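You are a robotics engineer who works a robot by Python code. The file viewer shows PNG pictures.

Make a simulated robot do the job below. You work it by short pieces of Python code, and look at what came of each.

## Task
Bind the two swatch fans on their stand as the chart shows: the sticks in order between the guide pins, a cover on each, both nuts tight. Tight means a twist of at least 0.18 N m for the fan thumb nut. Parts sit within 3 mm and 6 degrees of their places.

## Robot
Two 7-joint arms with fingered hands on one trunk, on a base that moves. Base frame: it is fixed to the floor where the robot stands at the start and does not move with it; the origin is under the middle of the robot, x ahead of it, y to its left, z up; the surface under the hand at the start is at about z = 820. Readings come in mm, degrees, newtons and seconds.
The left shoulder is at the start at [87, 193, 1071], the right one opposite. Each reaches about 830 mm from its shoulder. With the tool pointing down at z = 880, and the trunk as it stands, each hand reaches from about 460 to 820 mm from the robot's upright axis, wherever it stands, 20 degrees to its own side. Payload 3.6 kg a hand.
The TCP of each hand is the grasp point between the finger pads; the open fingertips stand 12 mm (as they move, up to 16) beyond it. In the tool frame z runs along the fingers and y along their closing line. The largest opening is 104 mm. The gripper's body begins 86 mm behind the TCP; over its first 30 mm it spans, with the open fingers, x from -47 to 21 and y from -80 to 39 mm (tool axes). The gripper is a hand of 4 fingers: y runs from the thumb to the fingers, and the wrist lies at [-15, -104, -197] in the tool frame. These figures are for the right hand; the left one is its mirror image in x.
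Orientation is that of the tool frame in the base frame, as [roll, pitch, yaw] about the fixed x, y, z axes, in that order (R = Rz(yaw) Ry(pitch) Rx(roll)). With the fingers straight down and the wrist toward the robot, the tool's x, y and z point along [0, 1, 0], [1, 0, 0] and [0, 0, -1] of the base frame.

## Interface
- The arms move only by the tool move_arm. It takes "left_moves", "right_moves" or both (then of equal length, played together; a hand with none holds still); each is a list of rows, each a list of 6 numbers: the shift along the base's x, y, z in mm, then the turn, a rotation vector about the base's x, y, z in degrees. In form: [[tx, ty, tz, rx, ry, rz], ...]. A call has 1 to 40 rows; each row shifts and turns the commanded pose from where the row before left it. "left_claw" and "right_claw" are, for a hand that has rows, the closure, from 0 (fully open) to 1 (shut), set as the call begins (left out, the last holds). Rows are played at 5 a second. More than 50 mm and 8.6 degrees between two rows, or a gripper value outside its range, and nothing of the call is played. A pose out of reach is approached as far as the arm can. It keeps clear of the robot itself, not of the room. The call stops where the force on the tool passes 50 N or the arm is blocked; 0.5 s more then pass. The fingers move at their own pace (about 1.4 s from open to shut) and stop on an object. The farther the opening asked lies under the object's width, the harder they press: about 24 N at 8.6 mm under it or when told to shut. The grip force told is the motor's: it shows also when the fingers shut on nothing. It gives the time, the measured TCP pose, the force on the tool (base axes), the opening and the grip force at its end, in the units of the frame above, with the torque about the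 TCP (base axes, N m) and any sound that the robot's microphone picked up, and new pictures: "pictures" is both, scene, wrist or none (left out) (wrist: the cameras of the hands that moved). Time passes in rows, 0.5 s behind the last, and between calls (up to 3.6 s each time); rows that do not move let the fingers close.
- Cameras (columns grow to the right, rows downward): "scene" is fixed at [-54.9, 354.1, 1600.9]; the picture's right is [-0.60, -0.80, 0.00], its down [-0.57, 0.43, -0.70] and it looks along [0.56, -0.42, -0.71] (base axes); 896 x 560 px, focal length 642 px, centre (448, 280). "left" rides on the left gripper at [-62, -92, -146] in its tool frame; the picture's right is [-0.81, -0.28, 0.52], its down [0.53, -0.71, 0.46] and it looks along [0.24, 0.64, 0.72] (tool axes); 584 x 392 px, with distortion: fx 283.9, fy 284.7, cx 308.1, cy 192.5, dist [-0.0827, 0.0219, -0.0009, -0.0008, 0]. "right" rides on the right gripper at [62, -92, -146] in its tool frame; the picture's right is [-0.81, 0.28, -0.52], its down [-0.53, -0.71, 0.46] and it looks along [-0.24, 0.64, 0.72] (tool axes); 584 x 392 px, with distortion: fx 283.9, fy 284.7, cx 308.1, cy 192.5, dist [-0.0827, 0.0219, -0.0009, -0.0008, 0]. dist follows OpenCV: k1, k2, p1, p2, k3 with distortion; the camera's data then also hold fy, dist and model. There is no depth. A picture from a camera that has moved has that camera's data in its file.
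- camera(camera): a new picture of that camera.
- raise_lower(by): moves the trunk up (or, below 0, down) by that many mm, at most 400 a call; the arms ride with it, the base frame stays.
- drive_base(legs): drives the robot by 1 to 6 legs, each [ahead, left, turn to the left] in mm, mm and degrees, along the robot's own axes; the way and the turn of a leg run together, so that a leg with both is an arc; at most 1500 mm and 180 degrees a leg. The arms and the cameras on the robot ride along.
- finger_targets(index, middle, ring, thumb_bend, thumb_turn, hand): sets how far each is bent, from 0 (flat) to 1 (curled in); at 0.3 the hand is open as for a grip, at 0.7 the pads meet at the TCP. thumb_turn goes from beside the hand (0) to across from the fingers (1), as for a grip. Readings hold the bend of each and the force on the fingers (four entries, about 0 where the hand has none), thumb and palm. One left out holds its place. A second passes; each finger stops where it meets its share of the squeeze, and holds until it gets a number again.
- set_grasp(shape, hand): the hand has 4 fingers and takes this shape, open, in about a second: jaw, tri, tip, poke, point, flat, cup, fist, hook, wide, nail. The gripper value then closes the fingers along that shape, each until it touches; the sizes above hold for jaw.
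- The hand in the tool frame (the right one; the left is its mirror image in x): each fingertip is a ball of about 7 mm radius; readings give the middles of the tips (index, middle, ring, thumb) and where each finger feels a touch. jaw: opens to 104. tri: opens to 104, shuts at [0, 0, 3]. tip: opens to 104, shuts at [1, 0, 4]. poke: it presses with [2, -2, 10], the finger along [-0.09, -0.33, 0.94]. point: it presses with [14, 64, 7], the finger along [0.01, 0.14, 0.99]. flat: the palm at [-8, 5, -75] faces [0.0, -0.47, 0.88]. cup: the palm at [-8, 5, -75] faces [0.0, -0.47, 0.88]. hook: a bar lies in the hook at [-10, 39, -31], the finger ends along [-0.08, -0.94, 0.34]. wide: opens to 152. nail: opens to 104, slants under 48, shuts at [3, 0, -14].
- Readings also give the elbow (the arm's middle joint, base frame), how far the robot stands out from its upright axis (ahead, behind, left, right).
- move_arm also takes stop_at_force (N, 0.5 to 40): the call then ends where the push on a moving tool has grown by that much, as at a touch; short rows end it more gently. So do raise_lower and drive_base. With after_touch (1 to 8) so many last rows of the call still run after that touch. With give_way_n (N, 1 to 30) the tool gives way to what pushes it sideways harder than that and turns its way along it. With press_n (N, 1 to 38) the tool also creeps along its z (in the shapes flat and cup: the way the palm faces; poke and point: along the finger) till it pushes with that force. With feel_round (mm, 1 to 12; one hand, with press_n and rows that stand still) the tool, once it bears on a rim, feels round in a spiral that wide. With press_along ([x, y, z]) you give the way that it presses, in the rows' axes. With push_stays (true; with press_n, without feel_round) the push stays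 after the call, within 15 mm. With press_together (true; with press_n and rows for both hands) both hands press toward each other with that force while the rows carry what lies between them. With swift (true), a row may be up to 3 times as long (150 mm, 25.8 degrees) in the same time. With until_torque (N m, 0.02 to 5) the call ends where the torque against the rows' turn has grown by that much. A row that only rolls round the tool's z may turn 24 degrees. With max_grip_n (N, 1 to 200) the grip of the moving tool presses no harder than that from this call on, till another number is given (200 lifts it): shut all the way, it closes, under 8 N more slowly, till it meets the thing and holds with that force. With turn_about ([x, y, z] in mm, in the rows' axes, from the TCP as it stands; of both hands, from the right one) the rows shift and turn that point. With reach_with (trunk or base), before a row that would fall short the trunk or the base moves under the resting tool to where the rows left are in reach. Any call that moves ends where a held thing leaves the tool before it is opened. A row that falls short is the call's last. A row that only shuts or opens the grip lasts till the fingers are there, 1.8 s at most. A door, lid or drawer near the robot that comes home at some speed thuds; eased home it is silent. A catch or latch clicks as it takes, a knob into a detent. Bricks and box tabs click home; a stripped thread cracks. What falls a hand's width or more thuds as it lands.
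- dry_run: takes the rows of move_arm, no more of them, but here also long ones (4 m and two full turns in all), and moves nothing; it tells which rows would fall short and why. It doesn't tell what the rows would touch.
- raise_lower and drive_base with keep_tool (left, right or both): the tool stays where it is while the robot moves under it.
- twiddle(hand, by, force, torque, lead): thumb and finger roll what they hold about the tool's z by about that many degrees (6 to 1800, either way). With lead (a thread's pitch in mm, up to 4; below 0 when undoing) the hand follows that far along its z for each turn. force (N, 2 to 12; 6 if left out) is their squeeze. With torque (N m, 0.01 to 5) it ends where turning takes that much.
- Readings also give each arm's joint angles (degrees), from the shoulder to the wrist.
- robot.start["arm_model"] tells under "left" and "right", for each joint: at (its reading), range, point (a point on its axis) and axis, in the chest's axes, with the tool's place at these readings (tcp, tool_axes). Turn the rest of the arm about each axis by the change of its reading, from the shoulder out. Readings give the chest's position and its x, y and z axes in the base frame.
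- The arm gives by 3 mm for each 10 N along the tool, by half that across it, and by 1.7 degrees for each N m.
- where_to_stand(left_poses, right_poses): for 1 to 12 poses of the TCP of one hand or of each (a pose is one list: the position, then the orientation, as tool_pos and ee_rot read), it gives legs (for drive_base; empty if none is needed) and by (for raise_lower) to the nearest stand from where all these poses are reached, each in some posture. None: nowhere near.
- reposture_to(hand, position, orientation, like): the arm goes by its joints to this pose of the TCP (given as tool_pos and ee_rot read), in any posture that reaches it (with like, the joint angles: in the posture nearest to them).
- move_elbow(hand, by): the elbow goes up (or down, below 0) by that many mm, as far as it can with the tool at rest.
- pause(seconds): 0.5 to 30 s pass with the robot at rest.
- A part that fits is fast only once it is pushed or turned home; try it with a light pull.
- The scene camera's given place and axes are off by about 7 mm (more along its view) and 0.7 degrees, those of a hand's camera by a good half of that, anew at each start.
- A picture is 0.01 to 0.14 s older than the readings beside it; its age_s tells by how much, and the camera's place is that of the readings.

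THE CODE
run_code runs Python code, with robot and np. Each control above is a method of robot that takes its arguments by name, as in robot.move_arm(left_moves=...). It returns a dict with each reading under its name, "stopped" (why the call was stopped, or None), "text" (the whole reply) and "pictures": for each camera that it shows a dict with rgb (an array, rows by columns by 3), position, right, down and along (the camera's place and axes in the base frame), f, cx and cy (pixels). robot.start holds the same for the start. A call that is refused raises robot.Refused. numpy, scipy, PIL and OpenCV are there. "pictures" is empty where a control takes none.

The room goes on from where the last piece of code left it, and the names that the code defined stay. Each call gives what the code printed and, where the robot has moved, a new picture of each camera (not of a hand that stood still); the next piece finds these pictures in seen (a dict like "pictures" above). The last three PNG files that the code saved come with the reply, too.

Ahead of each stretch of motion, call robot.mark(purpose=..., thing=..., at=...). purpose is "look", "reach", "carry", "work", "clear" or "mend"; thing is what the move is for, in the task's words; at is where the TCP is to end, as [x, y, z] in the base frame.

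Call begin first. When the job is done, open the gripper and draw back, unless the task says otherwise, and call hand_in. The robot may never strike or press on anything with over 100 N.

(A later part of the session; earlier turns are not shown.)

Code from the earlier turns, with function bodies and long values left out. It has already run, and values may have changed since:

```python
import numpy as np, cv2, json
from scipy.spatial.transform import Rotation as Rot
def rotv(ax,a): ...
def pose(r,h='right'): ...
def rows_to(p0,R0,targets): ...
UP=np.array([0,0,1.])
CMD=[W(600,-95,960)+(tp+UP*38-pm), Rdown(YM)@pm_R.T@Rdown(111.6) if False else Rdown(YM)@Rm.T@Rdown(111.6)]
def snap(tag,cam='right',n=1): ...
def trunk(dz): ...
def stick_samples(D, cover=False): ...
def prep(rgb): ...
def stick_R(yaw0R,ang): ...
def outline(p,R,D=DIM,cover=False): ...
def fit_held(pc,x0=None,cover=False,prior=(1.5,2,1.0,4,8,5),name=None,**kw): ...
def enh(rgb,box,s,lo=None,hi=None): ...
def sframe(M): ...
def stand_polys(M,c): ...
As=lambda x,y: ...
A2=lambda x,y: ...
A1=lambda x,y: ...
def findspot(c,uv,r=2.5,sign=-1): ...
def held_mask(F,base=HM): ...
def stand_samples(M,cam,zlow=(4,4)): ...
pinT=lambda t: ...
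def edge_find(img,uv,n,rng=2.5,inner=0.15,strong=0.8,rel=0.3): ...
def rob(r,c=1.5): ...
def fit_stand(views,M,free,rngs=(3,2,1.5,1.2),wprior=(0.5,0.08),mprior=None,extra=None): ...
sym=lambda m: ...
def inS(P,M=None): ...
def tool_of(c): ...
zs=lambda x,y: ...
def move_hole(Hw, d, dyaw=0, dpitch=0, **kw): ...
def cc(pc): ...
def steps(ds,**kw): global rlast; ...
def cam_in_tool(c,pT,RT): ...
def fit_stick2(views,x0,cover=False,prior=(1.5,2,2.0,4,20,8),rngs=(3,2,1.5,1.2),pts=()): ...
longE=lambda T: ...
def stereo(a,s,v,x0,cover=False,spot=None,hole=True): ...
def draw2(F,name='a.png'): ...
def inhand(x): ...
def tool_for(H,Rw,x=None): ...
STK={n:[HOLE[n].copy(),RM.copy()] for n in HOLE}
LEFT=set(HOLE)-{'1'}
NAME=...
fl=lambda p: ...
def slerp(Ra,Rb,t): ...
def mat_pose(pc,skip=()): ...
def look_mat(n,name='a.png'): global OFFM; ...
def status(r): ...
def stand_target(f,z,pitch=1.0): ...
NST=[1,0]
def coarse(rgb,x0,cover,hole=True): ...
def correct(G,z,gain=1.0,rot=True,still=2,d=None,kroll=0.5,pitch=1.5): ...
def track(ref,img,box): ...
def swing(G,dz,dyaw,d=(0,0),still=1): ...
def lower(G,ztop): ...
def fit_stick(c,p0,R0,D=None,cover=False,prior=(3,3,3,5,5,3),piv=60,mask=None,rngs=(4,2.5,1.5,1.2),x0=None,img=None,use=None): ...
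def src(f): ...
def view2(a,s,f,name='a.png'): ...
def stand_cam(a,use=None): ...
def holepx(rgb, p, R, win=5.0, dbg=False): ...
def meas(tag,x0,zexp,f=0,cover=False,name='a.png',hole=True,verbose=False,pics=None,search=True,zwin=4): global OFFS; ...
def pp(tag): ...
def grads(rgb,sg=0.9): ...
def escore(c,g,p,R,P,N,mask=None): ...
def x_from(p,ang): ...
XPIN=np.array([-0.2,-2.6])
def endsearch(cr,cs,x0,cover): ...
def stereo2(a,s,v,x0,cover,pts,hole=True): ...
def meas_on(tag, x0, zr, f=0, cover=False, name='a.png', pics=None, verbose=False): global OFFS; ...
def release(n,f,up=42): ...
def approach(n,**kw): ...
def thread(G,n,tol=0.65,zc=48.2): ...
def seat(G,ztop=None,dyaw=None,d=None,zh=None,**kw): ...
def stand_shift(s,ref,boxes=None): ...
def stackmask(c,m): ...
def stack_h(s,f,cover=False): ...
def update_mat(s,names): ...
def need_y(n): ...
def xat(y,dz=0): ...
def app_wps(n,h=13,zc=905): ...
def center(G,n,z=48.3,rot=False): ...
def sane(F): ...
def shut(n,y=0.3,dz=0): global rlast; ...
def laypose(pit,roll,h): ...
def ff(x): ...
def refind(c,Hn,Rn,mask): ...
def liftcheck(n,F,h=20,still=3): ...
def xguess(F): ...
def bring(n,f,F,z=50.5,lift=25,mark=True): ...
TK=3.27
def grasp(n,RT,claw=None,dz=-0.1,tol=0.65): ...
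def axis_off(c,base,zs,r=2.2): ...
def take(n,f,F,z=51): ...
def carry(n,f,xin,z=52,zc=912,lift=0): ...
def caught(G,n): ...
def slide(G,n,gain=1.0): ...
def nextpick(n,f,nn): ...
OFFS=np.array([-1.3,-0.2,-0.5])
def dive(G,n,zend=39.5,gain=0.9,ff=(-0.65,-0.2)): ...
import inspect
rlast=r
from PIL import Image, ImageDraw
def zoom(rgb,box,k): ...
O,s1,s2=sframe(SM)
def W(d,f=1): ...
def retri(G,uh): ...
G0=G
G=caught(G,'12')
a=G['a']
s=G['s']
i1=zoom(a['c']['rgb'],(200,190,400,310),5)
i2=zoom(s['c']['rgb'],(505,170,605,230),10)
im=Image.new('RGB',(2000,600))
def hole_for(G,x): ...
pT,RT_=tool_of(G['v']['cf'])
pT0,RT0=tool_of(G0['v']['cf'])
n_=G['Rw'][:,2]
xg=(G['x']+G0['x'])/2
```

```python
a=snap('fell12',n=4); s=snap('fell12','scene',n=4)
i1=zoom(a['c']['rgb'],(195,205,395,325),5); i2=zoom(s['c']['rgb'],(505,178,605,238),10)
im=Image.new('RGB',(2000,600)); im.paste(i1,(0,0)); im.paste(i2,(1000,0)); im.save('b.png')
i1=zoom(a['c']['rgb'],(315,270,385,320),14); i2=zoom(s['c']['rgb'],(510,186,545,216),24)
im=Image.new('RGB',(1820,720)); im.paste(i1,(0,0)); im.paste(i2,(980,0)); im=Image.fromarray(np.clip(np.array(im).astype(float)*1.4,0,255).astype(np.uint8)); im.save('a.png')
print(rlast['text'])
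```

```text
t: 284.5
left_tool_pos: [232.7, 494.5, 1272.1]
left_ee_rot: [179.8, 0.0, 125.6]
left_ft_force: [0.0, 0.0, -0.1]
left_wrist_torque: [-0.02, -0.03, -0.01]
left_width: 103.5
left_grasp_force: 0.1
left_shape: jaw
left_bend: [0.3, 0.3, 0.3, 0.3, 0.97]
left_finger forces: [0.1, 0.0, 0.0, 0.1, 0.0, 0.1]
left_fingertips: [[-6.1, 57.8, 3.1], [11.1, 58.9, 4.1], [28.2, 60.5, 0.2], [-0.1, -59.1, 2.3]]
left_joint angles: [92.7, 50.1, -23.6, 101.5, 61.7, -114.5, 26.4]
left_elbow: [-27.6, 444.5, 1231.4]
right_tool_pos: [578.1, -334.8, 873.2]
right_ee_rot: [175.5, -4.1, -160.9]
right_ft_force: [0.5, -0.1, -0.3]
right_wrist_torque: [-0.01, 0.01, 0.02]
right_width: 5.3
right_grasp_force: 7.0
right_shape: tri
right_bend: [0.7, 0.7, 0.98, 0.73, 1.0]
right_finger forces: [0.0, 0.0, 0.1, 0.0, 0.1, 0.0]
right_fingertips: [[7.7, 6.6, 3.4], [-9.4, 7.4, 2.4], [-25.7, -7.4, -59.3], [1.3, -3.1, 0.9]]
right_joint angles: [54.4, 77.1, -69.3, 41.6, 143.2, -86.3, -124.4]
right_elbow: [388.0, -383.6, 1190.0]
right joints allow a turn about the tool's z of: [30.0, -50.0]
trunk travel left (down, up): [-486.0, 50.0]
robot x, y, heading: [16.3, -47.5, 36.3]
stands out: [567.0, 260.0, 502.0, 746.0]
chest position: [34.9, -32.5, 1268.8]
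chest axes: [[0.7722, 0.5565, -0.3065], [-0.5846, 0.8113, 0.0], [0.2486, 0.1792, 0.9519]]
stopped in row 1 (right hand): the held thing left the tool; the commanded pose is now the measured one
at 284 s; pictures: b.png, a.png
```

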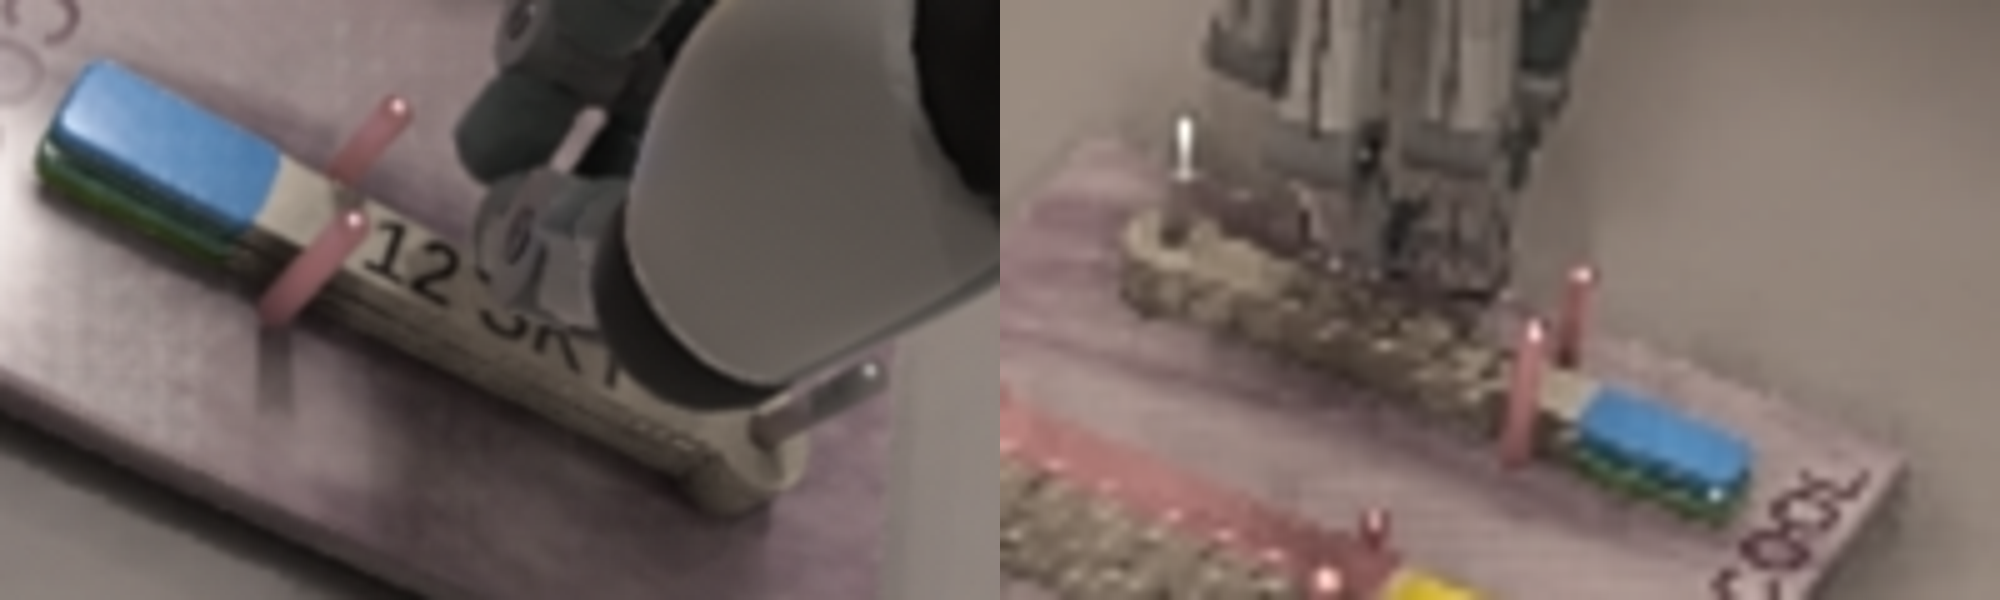

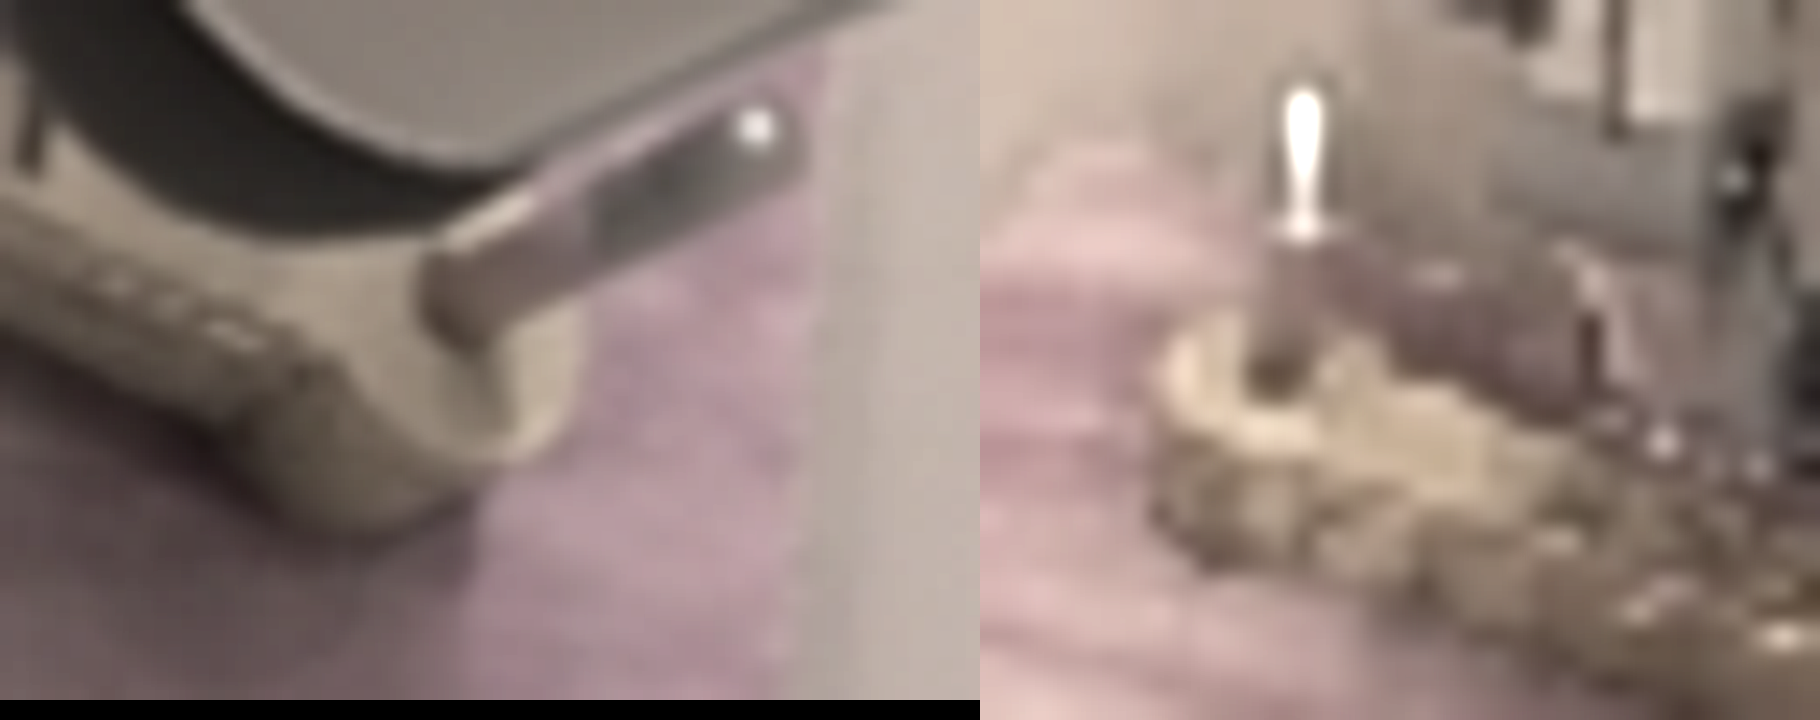

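```python
p_,R_=pose(rlast); print(np.round(Rot.from_matrix(R_@CMD[1].T).as_rotvec(degrees=True),2), np.round(p_-CMD[0],1))
CMD[0]=p_.copy(); CMD[1]=R_.copy()
a,s=release('12',1,up=22); print('stack',stack_h(s,1,False)[1:])
update_mat(s,['13']); r=approach('13'); F,RT=look_mat('13')
```

```text
[ 0.02  0.07 -0.04] [ 0.7 -0.9 -7.1]
t 286.2 None q [54.9, 80.8, -68.2, 46.8, 142.8, -86.1, -121.6] F [-0.2, -0.1, 0.0] w 14.0 [0.0, 0.1, 0.0, 0.0, 0.0, 0.0] err [-0.5  1.1  0.8]
stack (array([ -0.46, -78.79,  13.54]), array([-100.43,  -79.81,   11.24]))
13 shift [-0. -0.  0.] yaw -0.0 along m1 436.5
t 290.3 None q [81.2, 13.3, -80.9, 51.3, 91.6, -106.0, -148.6] F [-0.1, -0.1, -0.5] w 14.0 [0.0, 0.0, 0.0, 0.1, 0.1, 0.1] err [-0.9 -0.7 -0. ]
look 13 w [0. 0. 0. 0. 0. 0.] [] stick [-0.24  1.02  0.   -0.3  -0.   -0.  ] rms 0.25 off [ 0.8  -1.7   0.53]
at 290 s; pictures: scene, right, c.png, a.png
```

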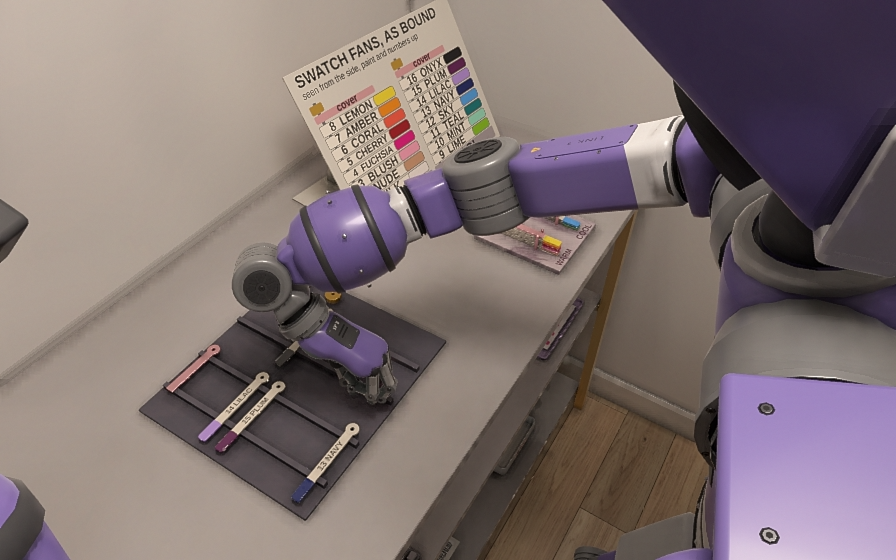

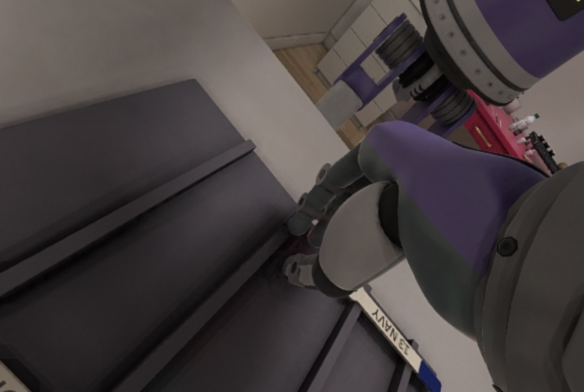

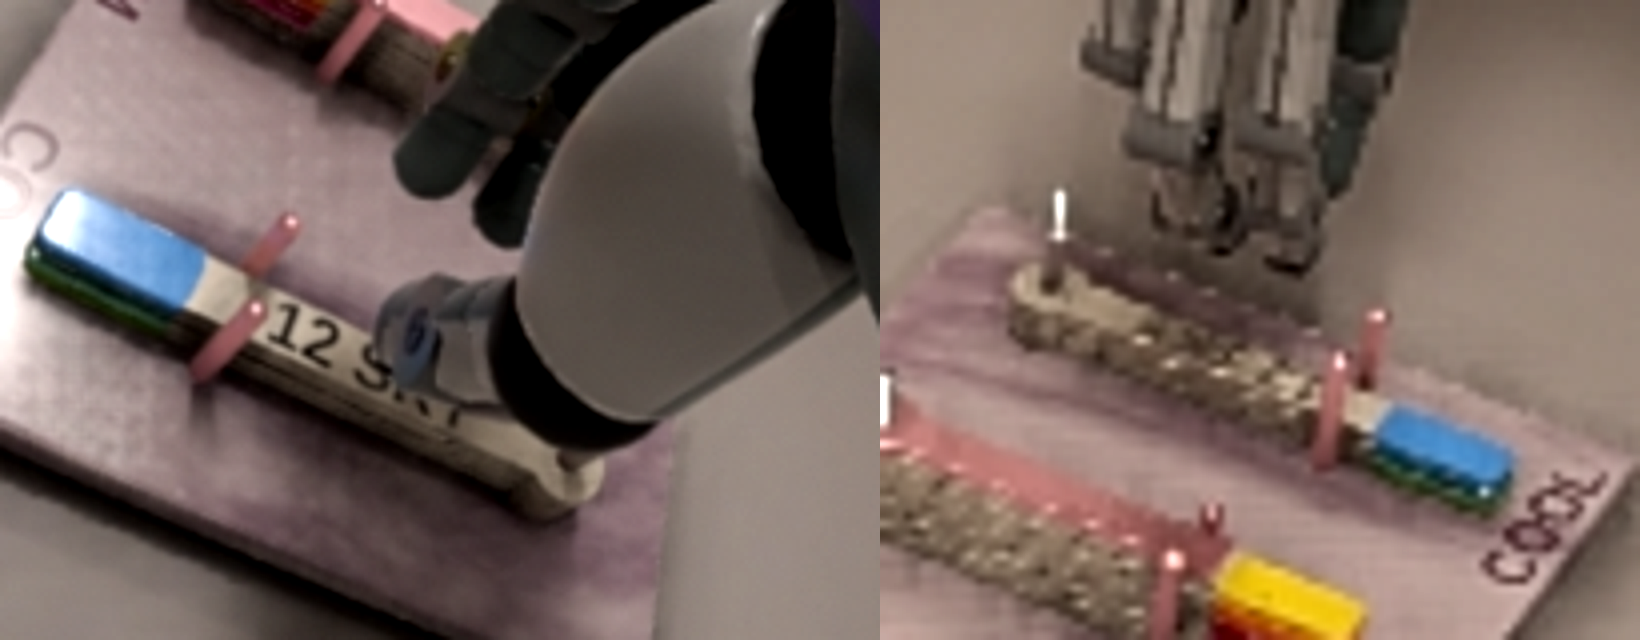

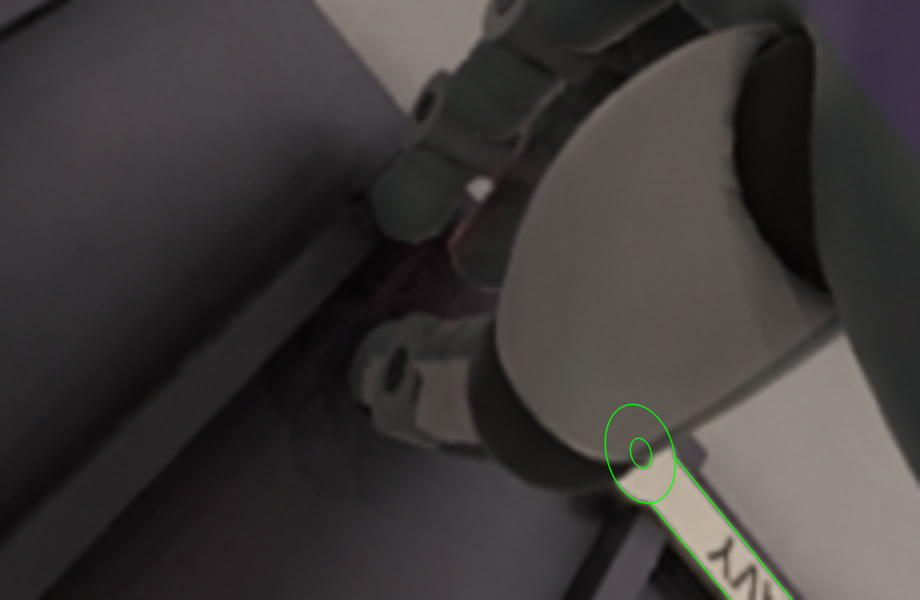

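```python
import types
mine={'W','R_','p_','RT_','zoom','n_','xg','G1','im','d','i1','i2','rg','ims','x','y','u','col','P','uh','w0','L','fn','tag','r','pT','pT0','RT0','hole_for','retri','p','wps','a','s','b','F','G','G0','RT','e','k','v'}
def names(co):
    s=set(co.co_names)
    for c in co.co_consts:
        if isinstance(c,types.CodeType): s|=names(c)
    return s
import dis
def gl(co):
    s={i.argval for i in dis.get_instructions(co) if i.opname=='LOAD_GLOBAL'}
    for c in co.co_consts:
        if isinstance(c,types.CodeType): s|=gl(c)
    return s
for k_,f_ in list(globals().items()):
    if isinstance(f_,types.FunctionType) and f_.__code__.co_filename.startswith('code'):
        h_=gl(f_.__code__)&mine
        if h_: print(k_,h_)
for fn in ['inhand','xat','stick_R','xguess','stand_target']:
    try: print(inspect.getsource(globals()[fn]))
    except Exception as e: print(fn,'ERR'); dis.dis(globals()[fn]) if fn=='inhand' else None
```

```text
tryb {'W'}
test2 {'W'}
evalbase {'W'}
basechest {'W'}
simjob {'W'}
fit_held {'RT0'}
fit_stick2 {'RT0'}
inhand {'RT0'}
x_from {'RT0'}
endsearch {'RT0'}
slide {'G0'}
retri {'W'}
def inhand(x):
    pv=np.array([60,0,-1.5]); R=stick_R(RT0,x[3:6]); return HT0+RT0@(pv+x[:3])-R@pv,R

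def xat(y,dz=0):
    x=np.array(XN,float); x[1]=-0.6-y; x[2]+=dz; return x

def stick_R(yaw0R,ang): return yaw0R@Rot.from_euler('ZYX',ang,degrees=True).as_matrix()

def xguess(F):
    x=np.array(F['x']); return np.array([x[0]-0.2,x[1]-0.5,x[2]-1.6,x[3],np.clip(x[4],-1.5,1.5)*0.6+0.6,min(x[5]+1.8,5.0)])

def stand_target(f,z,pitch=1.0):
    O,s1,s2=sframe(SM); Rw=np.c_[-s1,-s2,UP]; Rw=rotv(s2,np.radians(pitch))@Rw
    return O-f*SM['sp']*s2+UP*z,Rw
at 290 s; pictures: none, as the robot has not moved
```

```python
RT0=G0['R']@Rot.from_euler('ZYX',G0['x'][3:6],degrees=True).as_matrix().T
print(np.round(RT0,4)); print(np.round(inhand(G0['x'])[0]-G0['p'],4), np.round(inhand(G1['x'])[0]-G1['p'],4), np.abs(inhand(G1['x'])[1]-G1['R']).max())
OFFM=np.array([-0.8,-0.4,-2.0])
p,R=tool_for(*STK['13'],xat(min(need_y('13'),2.0))); p=p-OFFM; print(np.round(p,1),np.round(Rot.from_matrix(R).as_euler('xyz',degrees=True),1))
def turn_rows(p0,R0,p1,R1,sign,lift=25,w=7.8,acc=3):
    # a turn of any size about the vertical (sign gives its sense) while the TCP goes over from p0 to p1 in a low arch
    ang=np.degrees(np.arctan2(R1[1,0],R1[0,0])-np.arctan2(R0[1,0],R0[0,0]))%360
    if sign<0: ang-=360
    n=1
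    while True:
        prof=np.array([min(w,acc*(i+.7),acc*(n-i-.3)) for i in range(n)])
        if prof.sum()>=abs(ang): break
        n+=1
    ts=np.cumsum(prof)/prof.sum(); Rr=rotv(UP,np.radians(-ang))@R1; out=[]
    for t in ts:
        e=np.clip((t-0.08)/0.84,0,1); e=e*e*(3-2*e)
        out.append((p0+(p1-p0)*e+UP*lift*np.sin(np.pi*t)**0.6 if t<1-1e-9 else p1,rotv(UP,np.radians(ang*t))@slerp(R0,Rr,t)))
    return rows_to(p0,R0,out)
rows=turn_rows(CMD[0],CMD[1],p+UP*13,R,-1); print(len(rows)); print(robot.dry_run(right_moves=rows)['text']); print(rlast['right joints allow a turn about the tool\'s z of'])
```

```text
[[ 0.9986  0.      0.0523]
 [-0.     -1.      0.    ]
 [ 0.0523  0.     -0.9986]]
[-0.  0.  0.] [0. 0. 0.] 2.220446049250313e-16
[376.  231.  842.7] [177.7  -3.  112.4]
28
every row is in reach
right fingertips at the last pose, as now bent (base frame): [[385.0, 244.0, 853.0], [392.0, 228.0, 852.0], [377.0, 201.0, 910.0], [361.0, 225.0, 852.0]]
[280.0, -30.0]
at 290 s; pictures: scene
```

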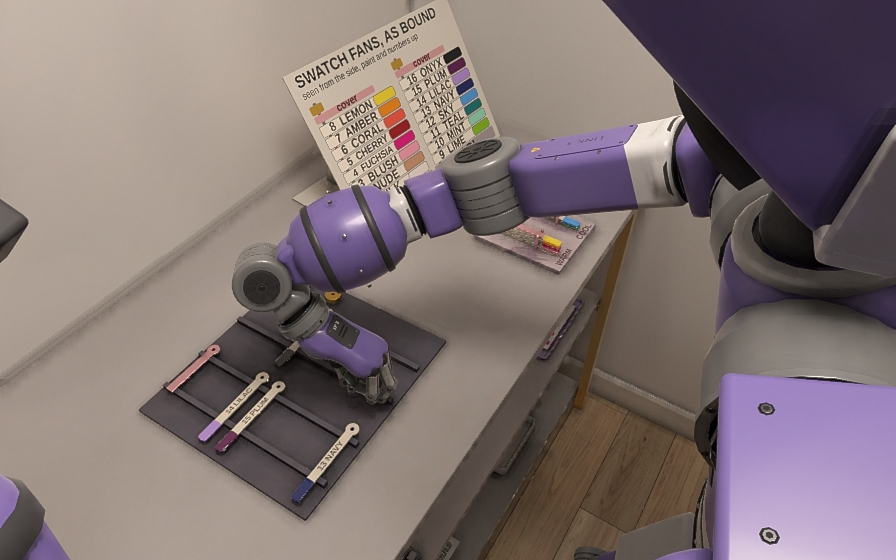

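```python
robot.mark(purpose='mend',thing=NAME['13'],at=fl(p+UP*13))
r=robot.move_arm(right_moves=rows); rlast=r
if r['stopped'] is None: CMD[0]=p+UP*13; CMD[1]=R
else: CMD[0],CMD[1]=pose(r)
status(r); print(r['right_ee_rot'])
if r['stopped'] is None: F,RT=look_mat('13')
```

```text
t 296.2 None q [46.6, 12.1, -60.3, 102.5, -5.8, -92.5, 73.4] F [1.3, 0.3, 0.3] w 14.0 [0.0, 0.1, 0.1, 0.0, 0.0, 0.0] err [-0.6  0.9  2. ]
[177.8, -2.8, 112.4]
look 13 w [0. 0. 0. 0. 0. 0.] [] stick [ 0.7  -0.36  0.01  0.33  0.01  0.  ] rms 0.24 off [-1.87  0.24  1.51]
at 296 s; pictures: scene, right, a.png
```

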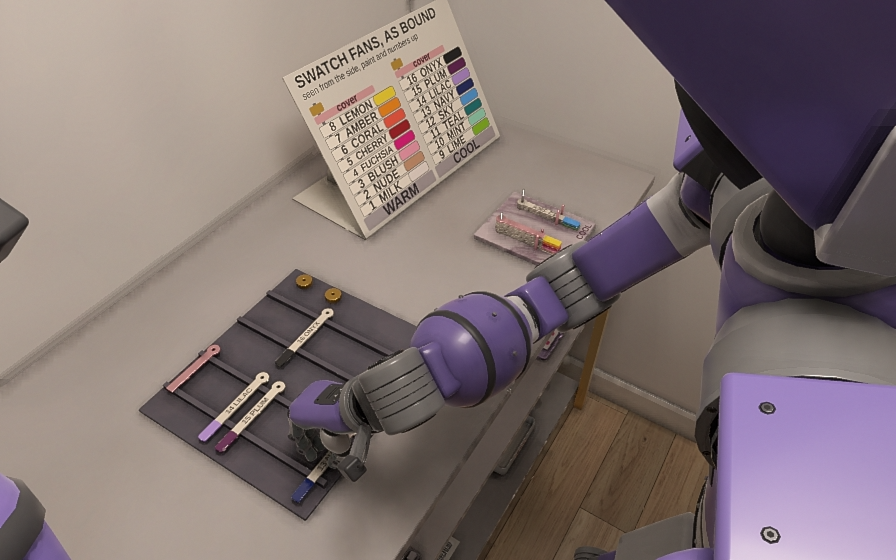

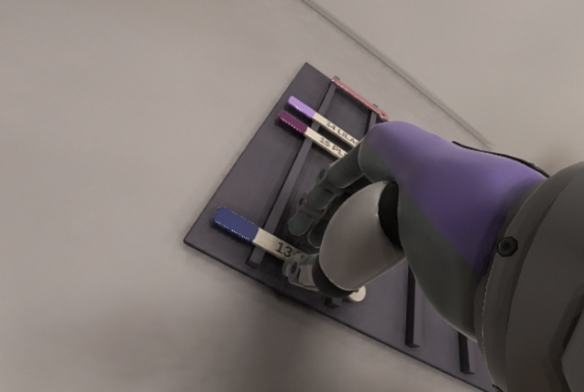

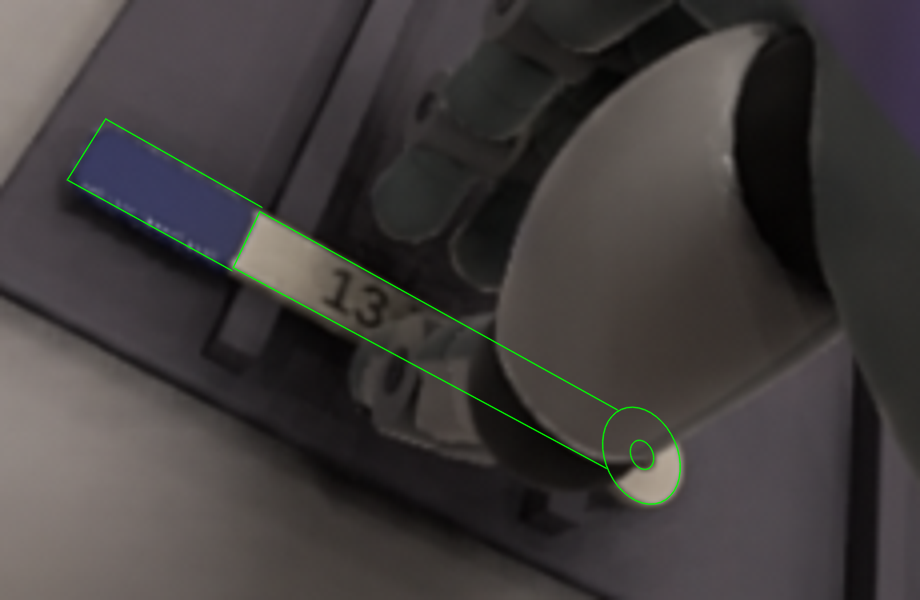

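```python
robot.mark(purpose='reach',thing=NAME['13'],at=fl(CMD[0]-UP*15))
a,b,F=grasp('13',RT,dz=-0.2,tol=0.8)
print(sane(F))
```

```text
t 297.3 None q [45.5, 12.3, -60.8, 100.3, -7.1, -89.3, 74.3] F [-0.2, 0.4, 0.3] w 14.0 [0.1, 0.0, 0.0, 0.0, 0.0, 0.1] err [-0.6 -1.   1.5]
need 0.3 None
  depth [ 0.1 -0.6 -0.9 -0.1  0.6  2.6] 0.16 by pose -0.6 []
t 298.4 None q [45.5, 12.3, -60.8, 100.3, -7.1, -89.3, 74.3] F [-0.2, 0.5, 0.9] w 9.5 [7.3, 6.9, 0.1, 0.1, 14.1, 0.1] err [-0.9 -1.   1.5]
[[7.3, 11.3, 4.5], [-9.2, 10.0, 3.0], [-24.9, -6.7, -60.4], [0.0, -11.0, 1.3]] [[8.6, 6.5, 3.1], [-9.6, 6.2, 3.2], None, [0.3, -6.4, 3.0]] 13.9
at [ 0.1 -0.6 -0.9 -0.1  0.6  2.6] grip [ 0.1 -1.8 -0.3  0.   1.1  3.3] [369.6 281.6]
True
at 298 s; pictures: scene, right, b.png
```

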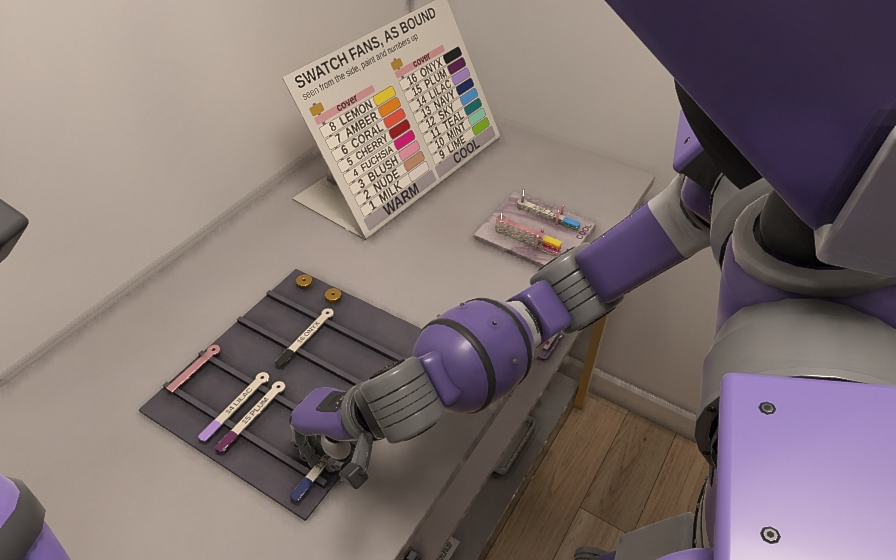

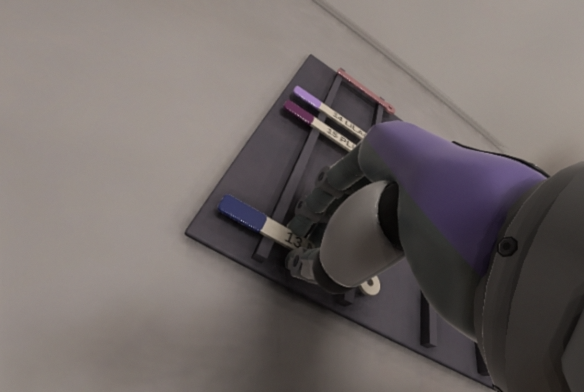

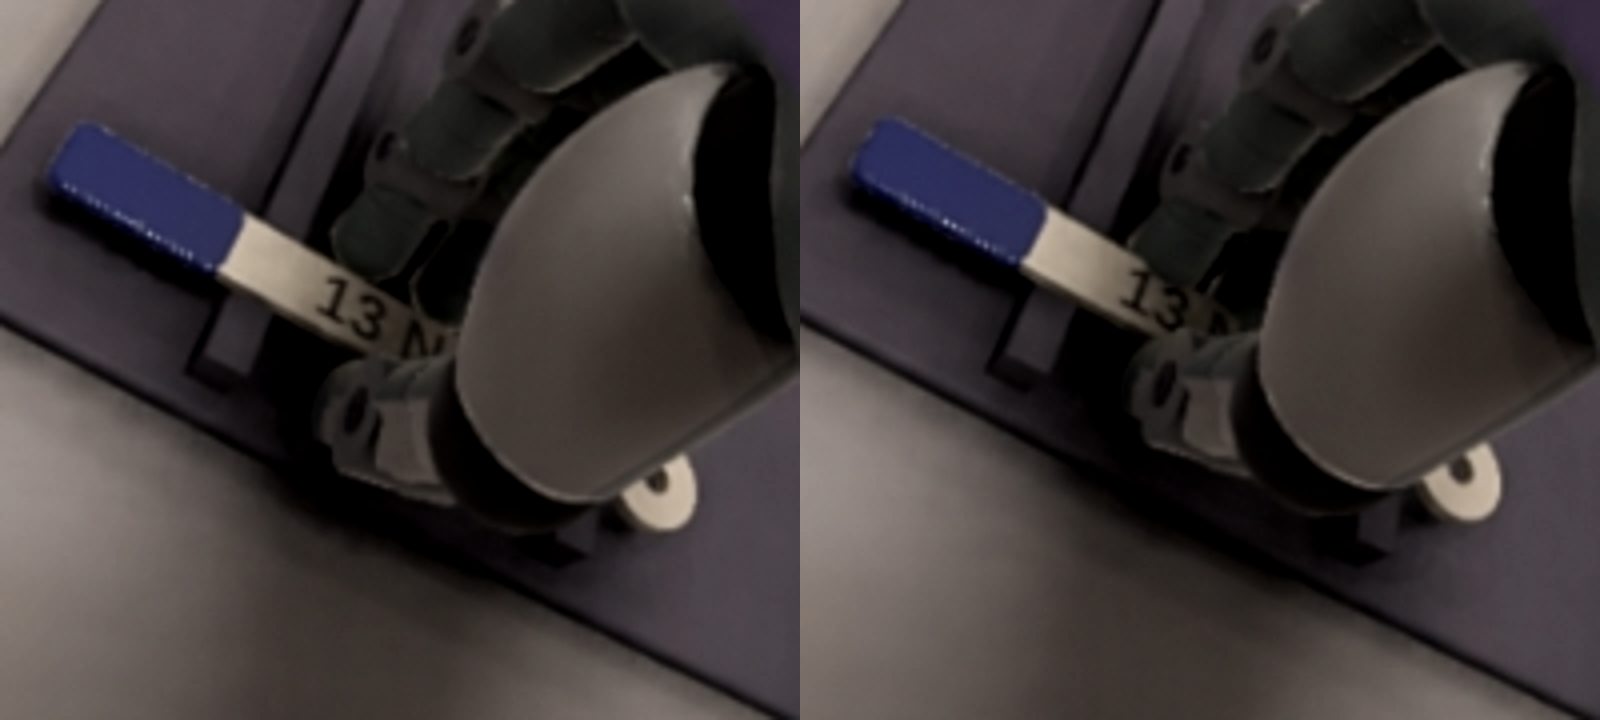

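```python
print(OFFS, OFFM, XPIN, np.round([OFFS@s1,OFFS@s2,OFFS[2]],2), LEFT, NST)
for nm,Gx in [('hov12',G0),('cg12',G1)]:
    print(nm,np.round(tool_of(Gx['v']['cf'])[0]-Gx['a']['cmd'][0],2))
```

```text
[-0.59849722 -1.62977907 -0.91434952] [-1.8653211   0.24393965  1.51200491] [-1.05671637 -2.71272998] [-1.14 -1.31 -0.91] {'cL', '14', '16', '15'} [9, 4]
hov12 [-1.27 -0.76 -2.14]
cg12 [-0.68 -1.38 -1.22]
at 298 s; pictures: none, as the robot has not moved
```

```python
OFFS=np.array([-1.1,-0.6,0.0])
G=take('13',1,F,z=50.5)
```

```text
t 299.8 None q [47.0, 12.7, -60.8, 103.2, -5.6, -92.6, 73.9] F [-0.4, 0.2, 0.0] w 9.6 [4.9, 5.2, 0.1, 0.0, 10.2, 0.1] err [-0.2  0.5  0.1]
[[9.3, 10.7, 4.1], [-7.2, 11.2, 3.3], [-25.0, -4.3, -65.7], [0.0, -11.0, 1.3]] [[8.6, 5.8, 3.1], [-9.3, 6.2, 3.1], None, [-0.2, -6.4, 1.9]]
lift [ 0.5 -0.9  0.4  1.3 -0.9  3.1] [368.2 281.2] 0.16
t 304.0 None q [45.9, 76.4, -53.1, 41.6, 136.0, -89.6, -122.4] F [-0.3, 0.2, -0.1] w 9.5 [3.6, 3.7, 0.0, 0.1, 7.3, 0.1] err [1.4 0.1 0.2]
[[8.2, 11.4, 3.9], [-9.1, 10.5, 2.5], [-25.0, -4.3, -65.7], [0.0, -11.0, 1.3]] [[8.2, 6.2, 3.8], [-8.7, 6.1, 3.0], None, [0.0, -6.4, 2.9]]
hov13 hole [-0.08 -2.01 51.68] ('tri', [0.06, -1.53, 51.77], [-0.0, -0.0], 0.57) pins [-0.4 49.5] ypr [-1.2 -1.6  1.2] x [-0.1 -1.6 -2.4  0.4  2.6  6.2] uh [369.4 281.4] w [-1.6  -0.49 -0.99 -0.09 -0.1   0.09]
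at 304 s; pictures: scene, right, c.png, a.png
```

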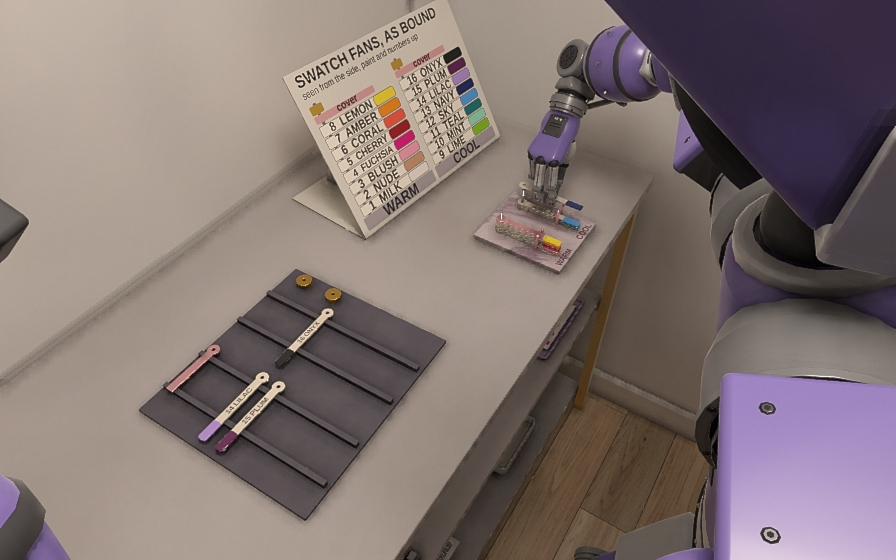

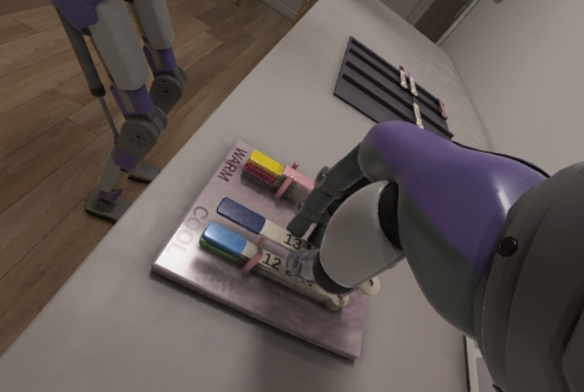

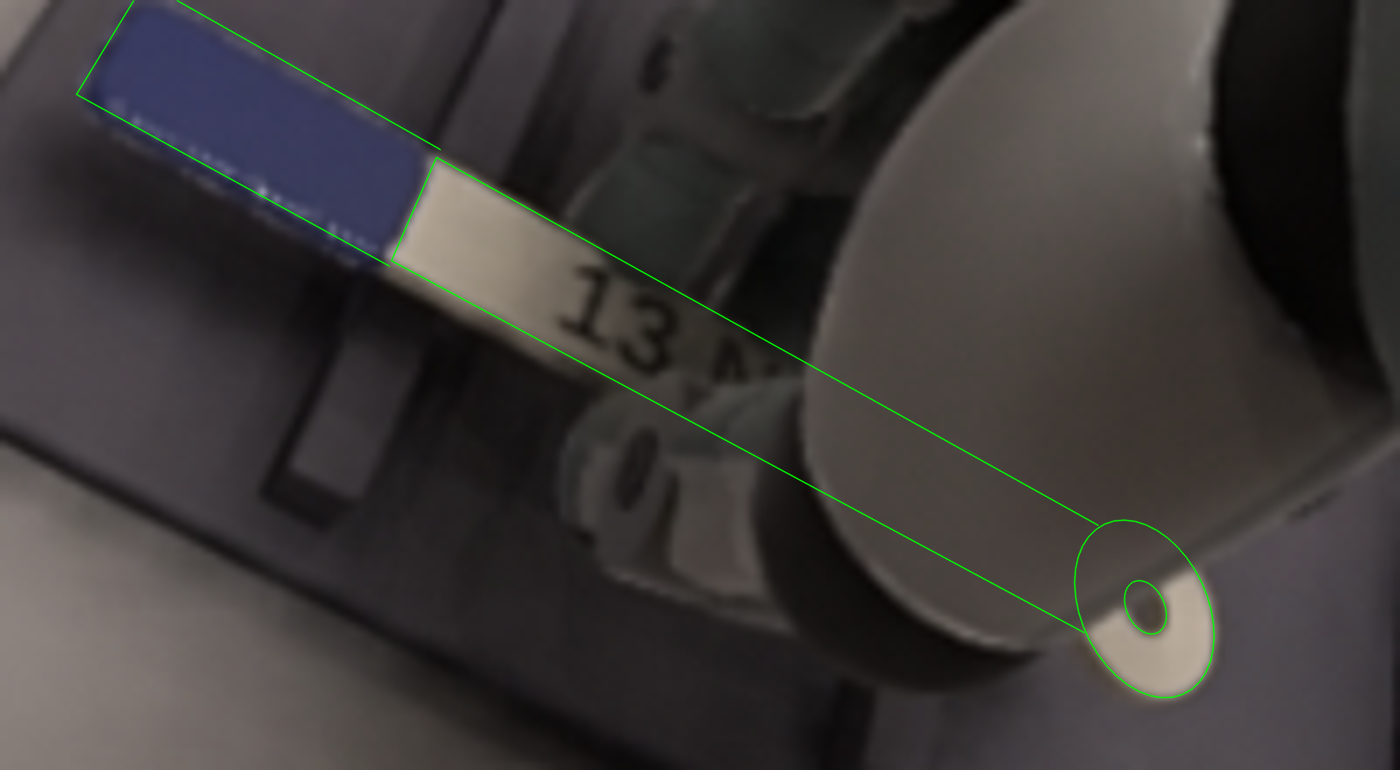

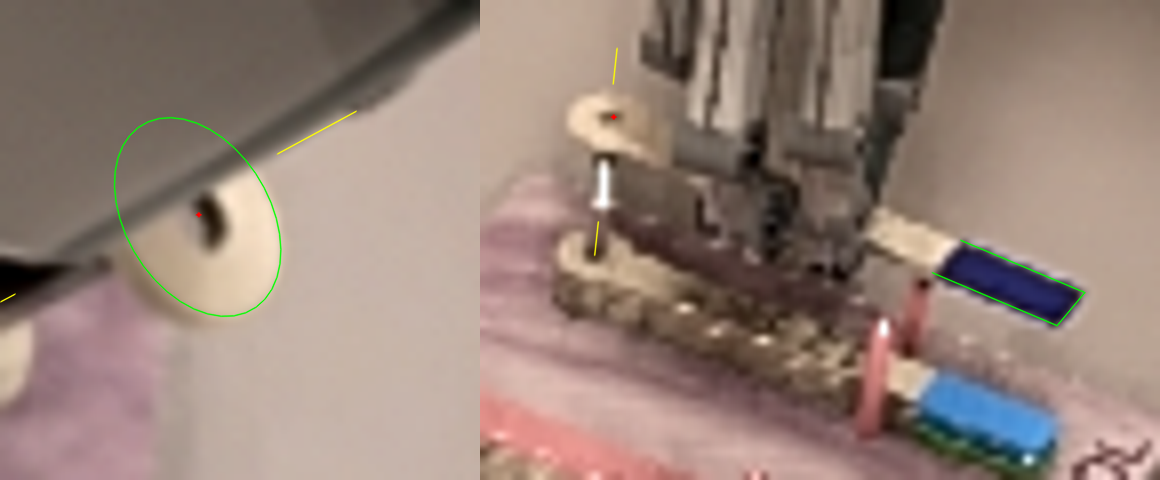

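```python
D=G['tri0']*0.6+G['d']*0.4
steps([[-0.35-D[0]*.5,-D[1]*.5,-1.8],[-0.3-D[0]*.4,-D[1]*.35,-1.6],[0,0,0]])
G=meas('hov13',G['x'],48.3,1,search=False,zwin=3,name='b.png')
```

```text
t 304.8 None F [0.8, 0.2, -0.2] err [-0.  -1.2  0.1] w 9.9 [4.8, 3.9, 0.0, 0.0, 8.7, 0.1]
hov13 hole [-0.5   0.35 45.64] ('tri', [-0.34, 0.61, 45.69], [0.03, 0.03], 0.73) pins [ 0.6 46.3] ypr [-0.2  0.5  0.7] x [-0.4 -1.6 -2.5  1.3  0.3  5.7] uh [367.8 281.4] w [-0.68 -0.17 -0.77  0.06 -0.14  0.08]
at 305 s; pictures: scene, right, b.png
```

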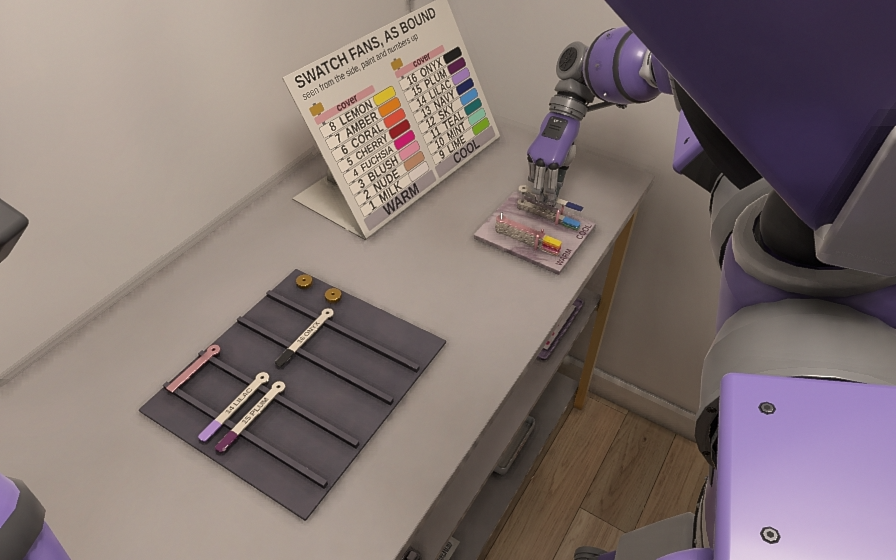

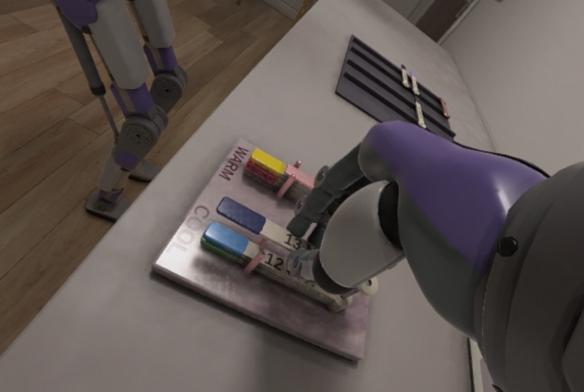

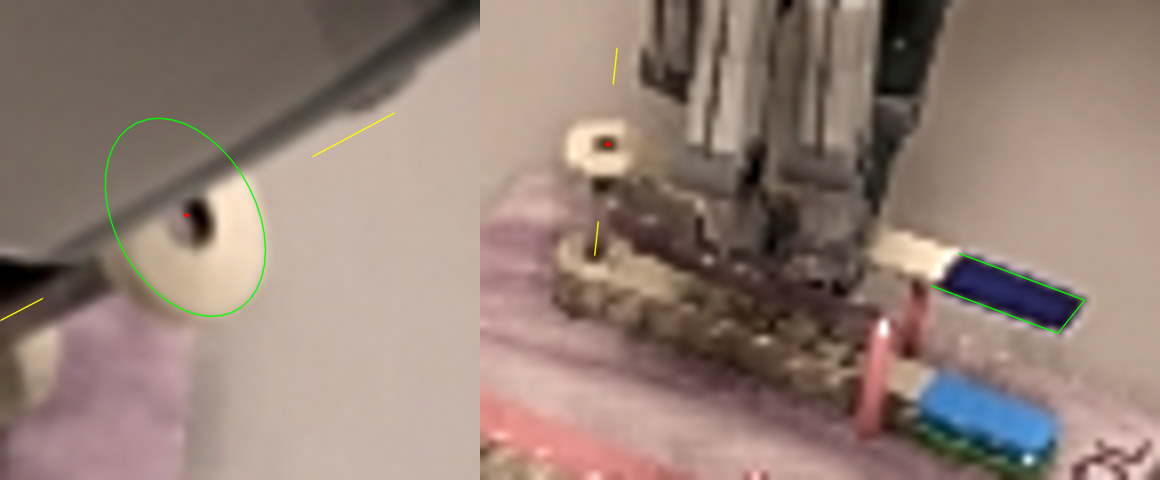

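```python
G0=G; steps([[0.15,-0.15,-1.2],[0.1,-0.1,-2.0],[0,0,-1.8]])
G=meas_on('thr13',G0['x'],(36,48),1); print('pitch change',np.round(G['x'][4]-G0['x'][4],1))
```

```text
t 305.7 None F [0.7, -0.4, -0.1] err [-0.8 -0.3  0.9] w 10.7 [5.7, 5.1, 0.0, 0.0, 10.6, 0.0]
thr13 z 42.0 hole [-0.86 -1.45 43.43] pins [ 1.5 42.3] ypr [-2.2 -0.8  0.7] x [-0.2 -2.4 -2.7 -0.6  1.9  5.6] uh [368.6 282.2] w [-1.06 -0.8   0.43 -0.03 -0.12  0.09]
pitch change 1.5
at 306 s; pictures: scene, right, a.png
```

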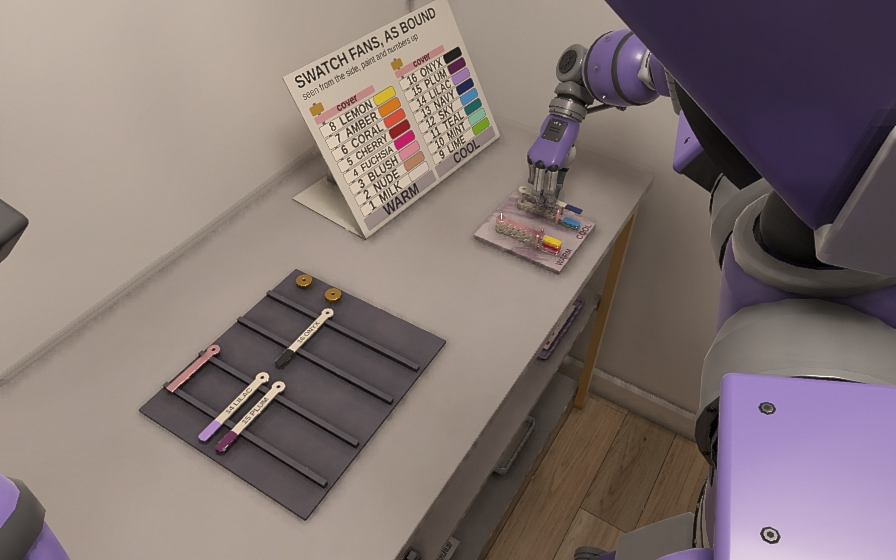

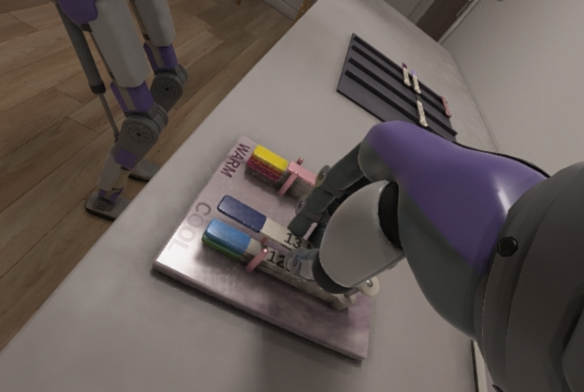

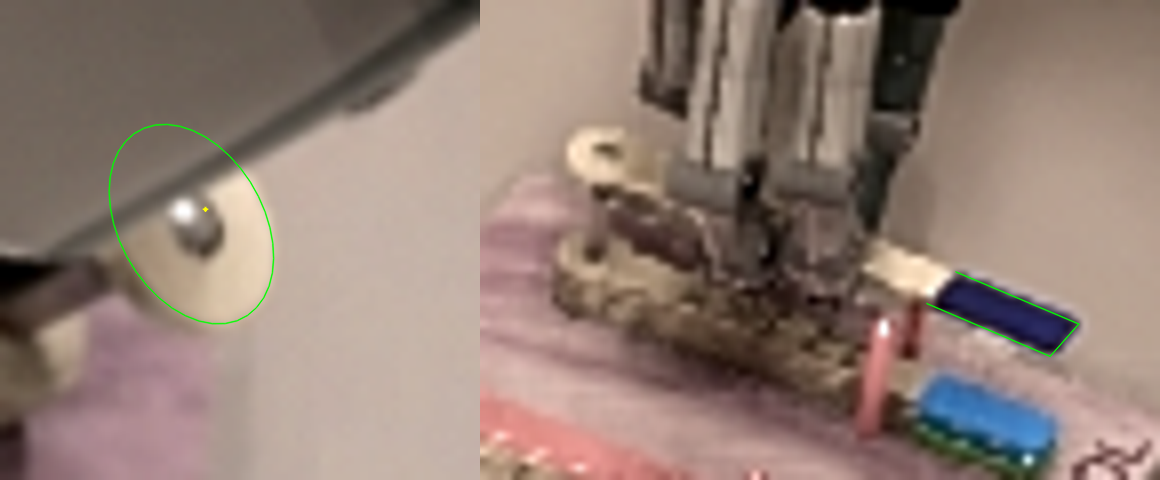

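```python
a,s=seat(G,ztop=max(15.5,NST[1]*TK+7))
```

```text
t 307.6 None q [48.3, 69.7, -53.3, 31.6, 131.5, -92.0, -127.4] F [0.2, 0.0, 1.3] w 9.5 [6.3, 5.8, 0.1, 0.1, 11.8, 0.0] err [-1.9 -0.7 -0.6]
  dyaw 1.51 dz 22.5 [[9.2, 11.5, 3.0], [-9.1, 10.5, 2.5], [-25.0, -4.3, -65.7], [-0.1, -10.6, 1.7]] [[9.8, 6.3, 2.8], [-9.5, 5.5, 3.6], None, [0.0, -6.8, 2.8]]
at 308 s; pictures: scene, right, a.png
```

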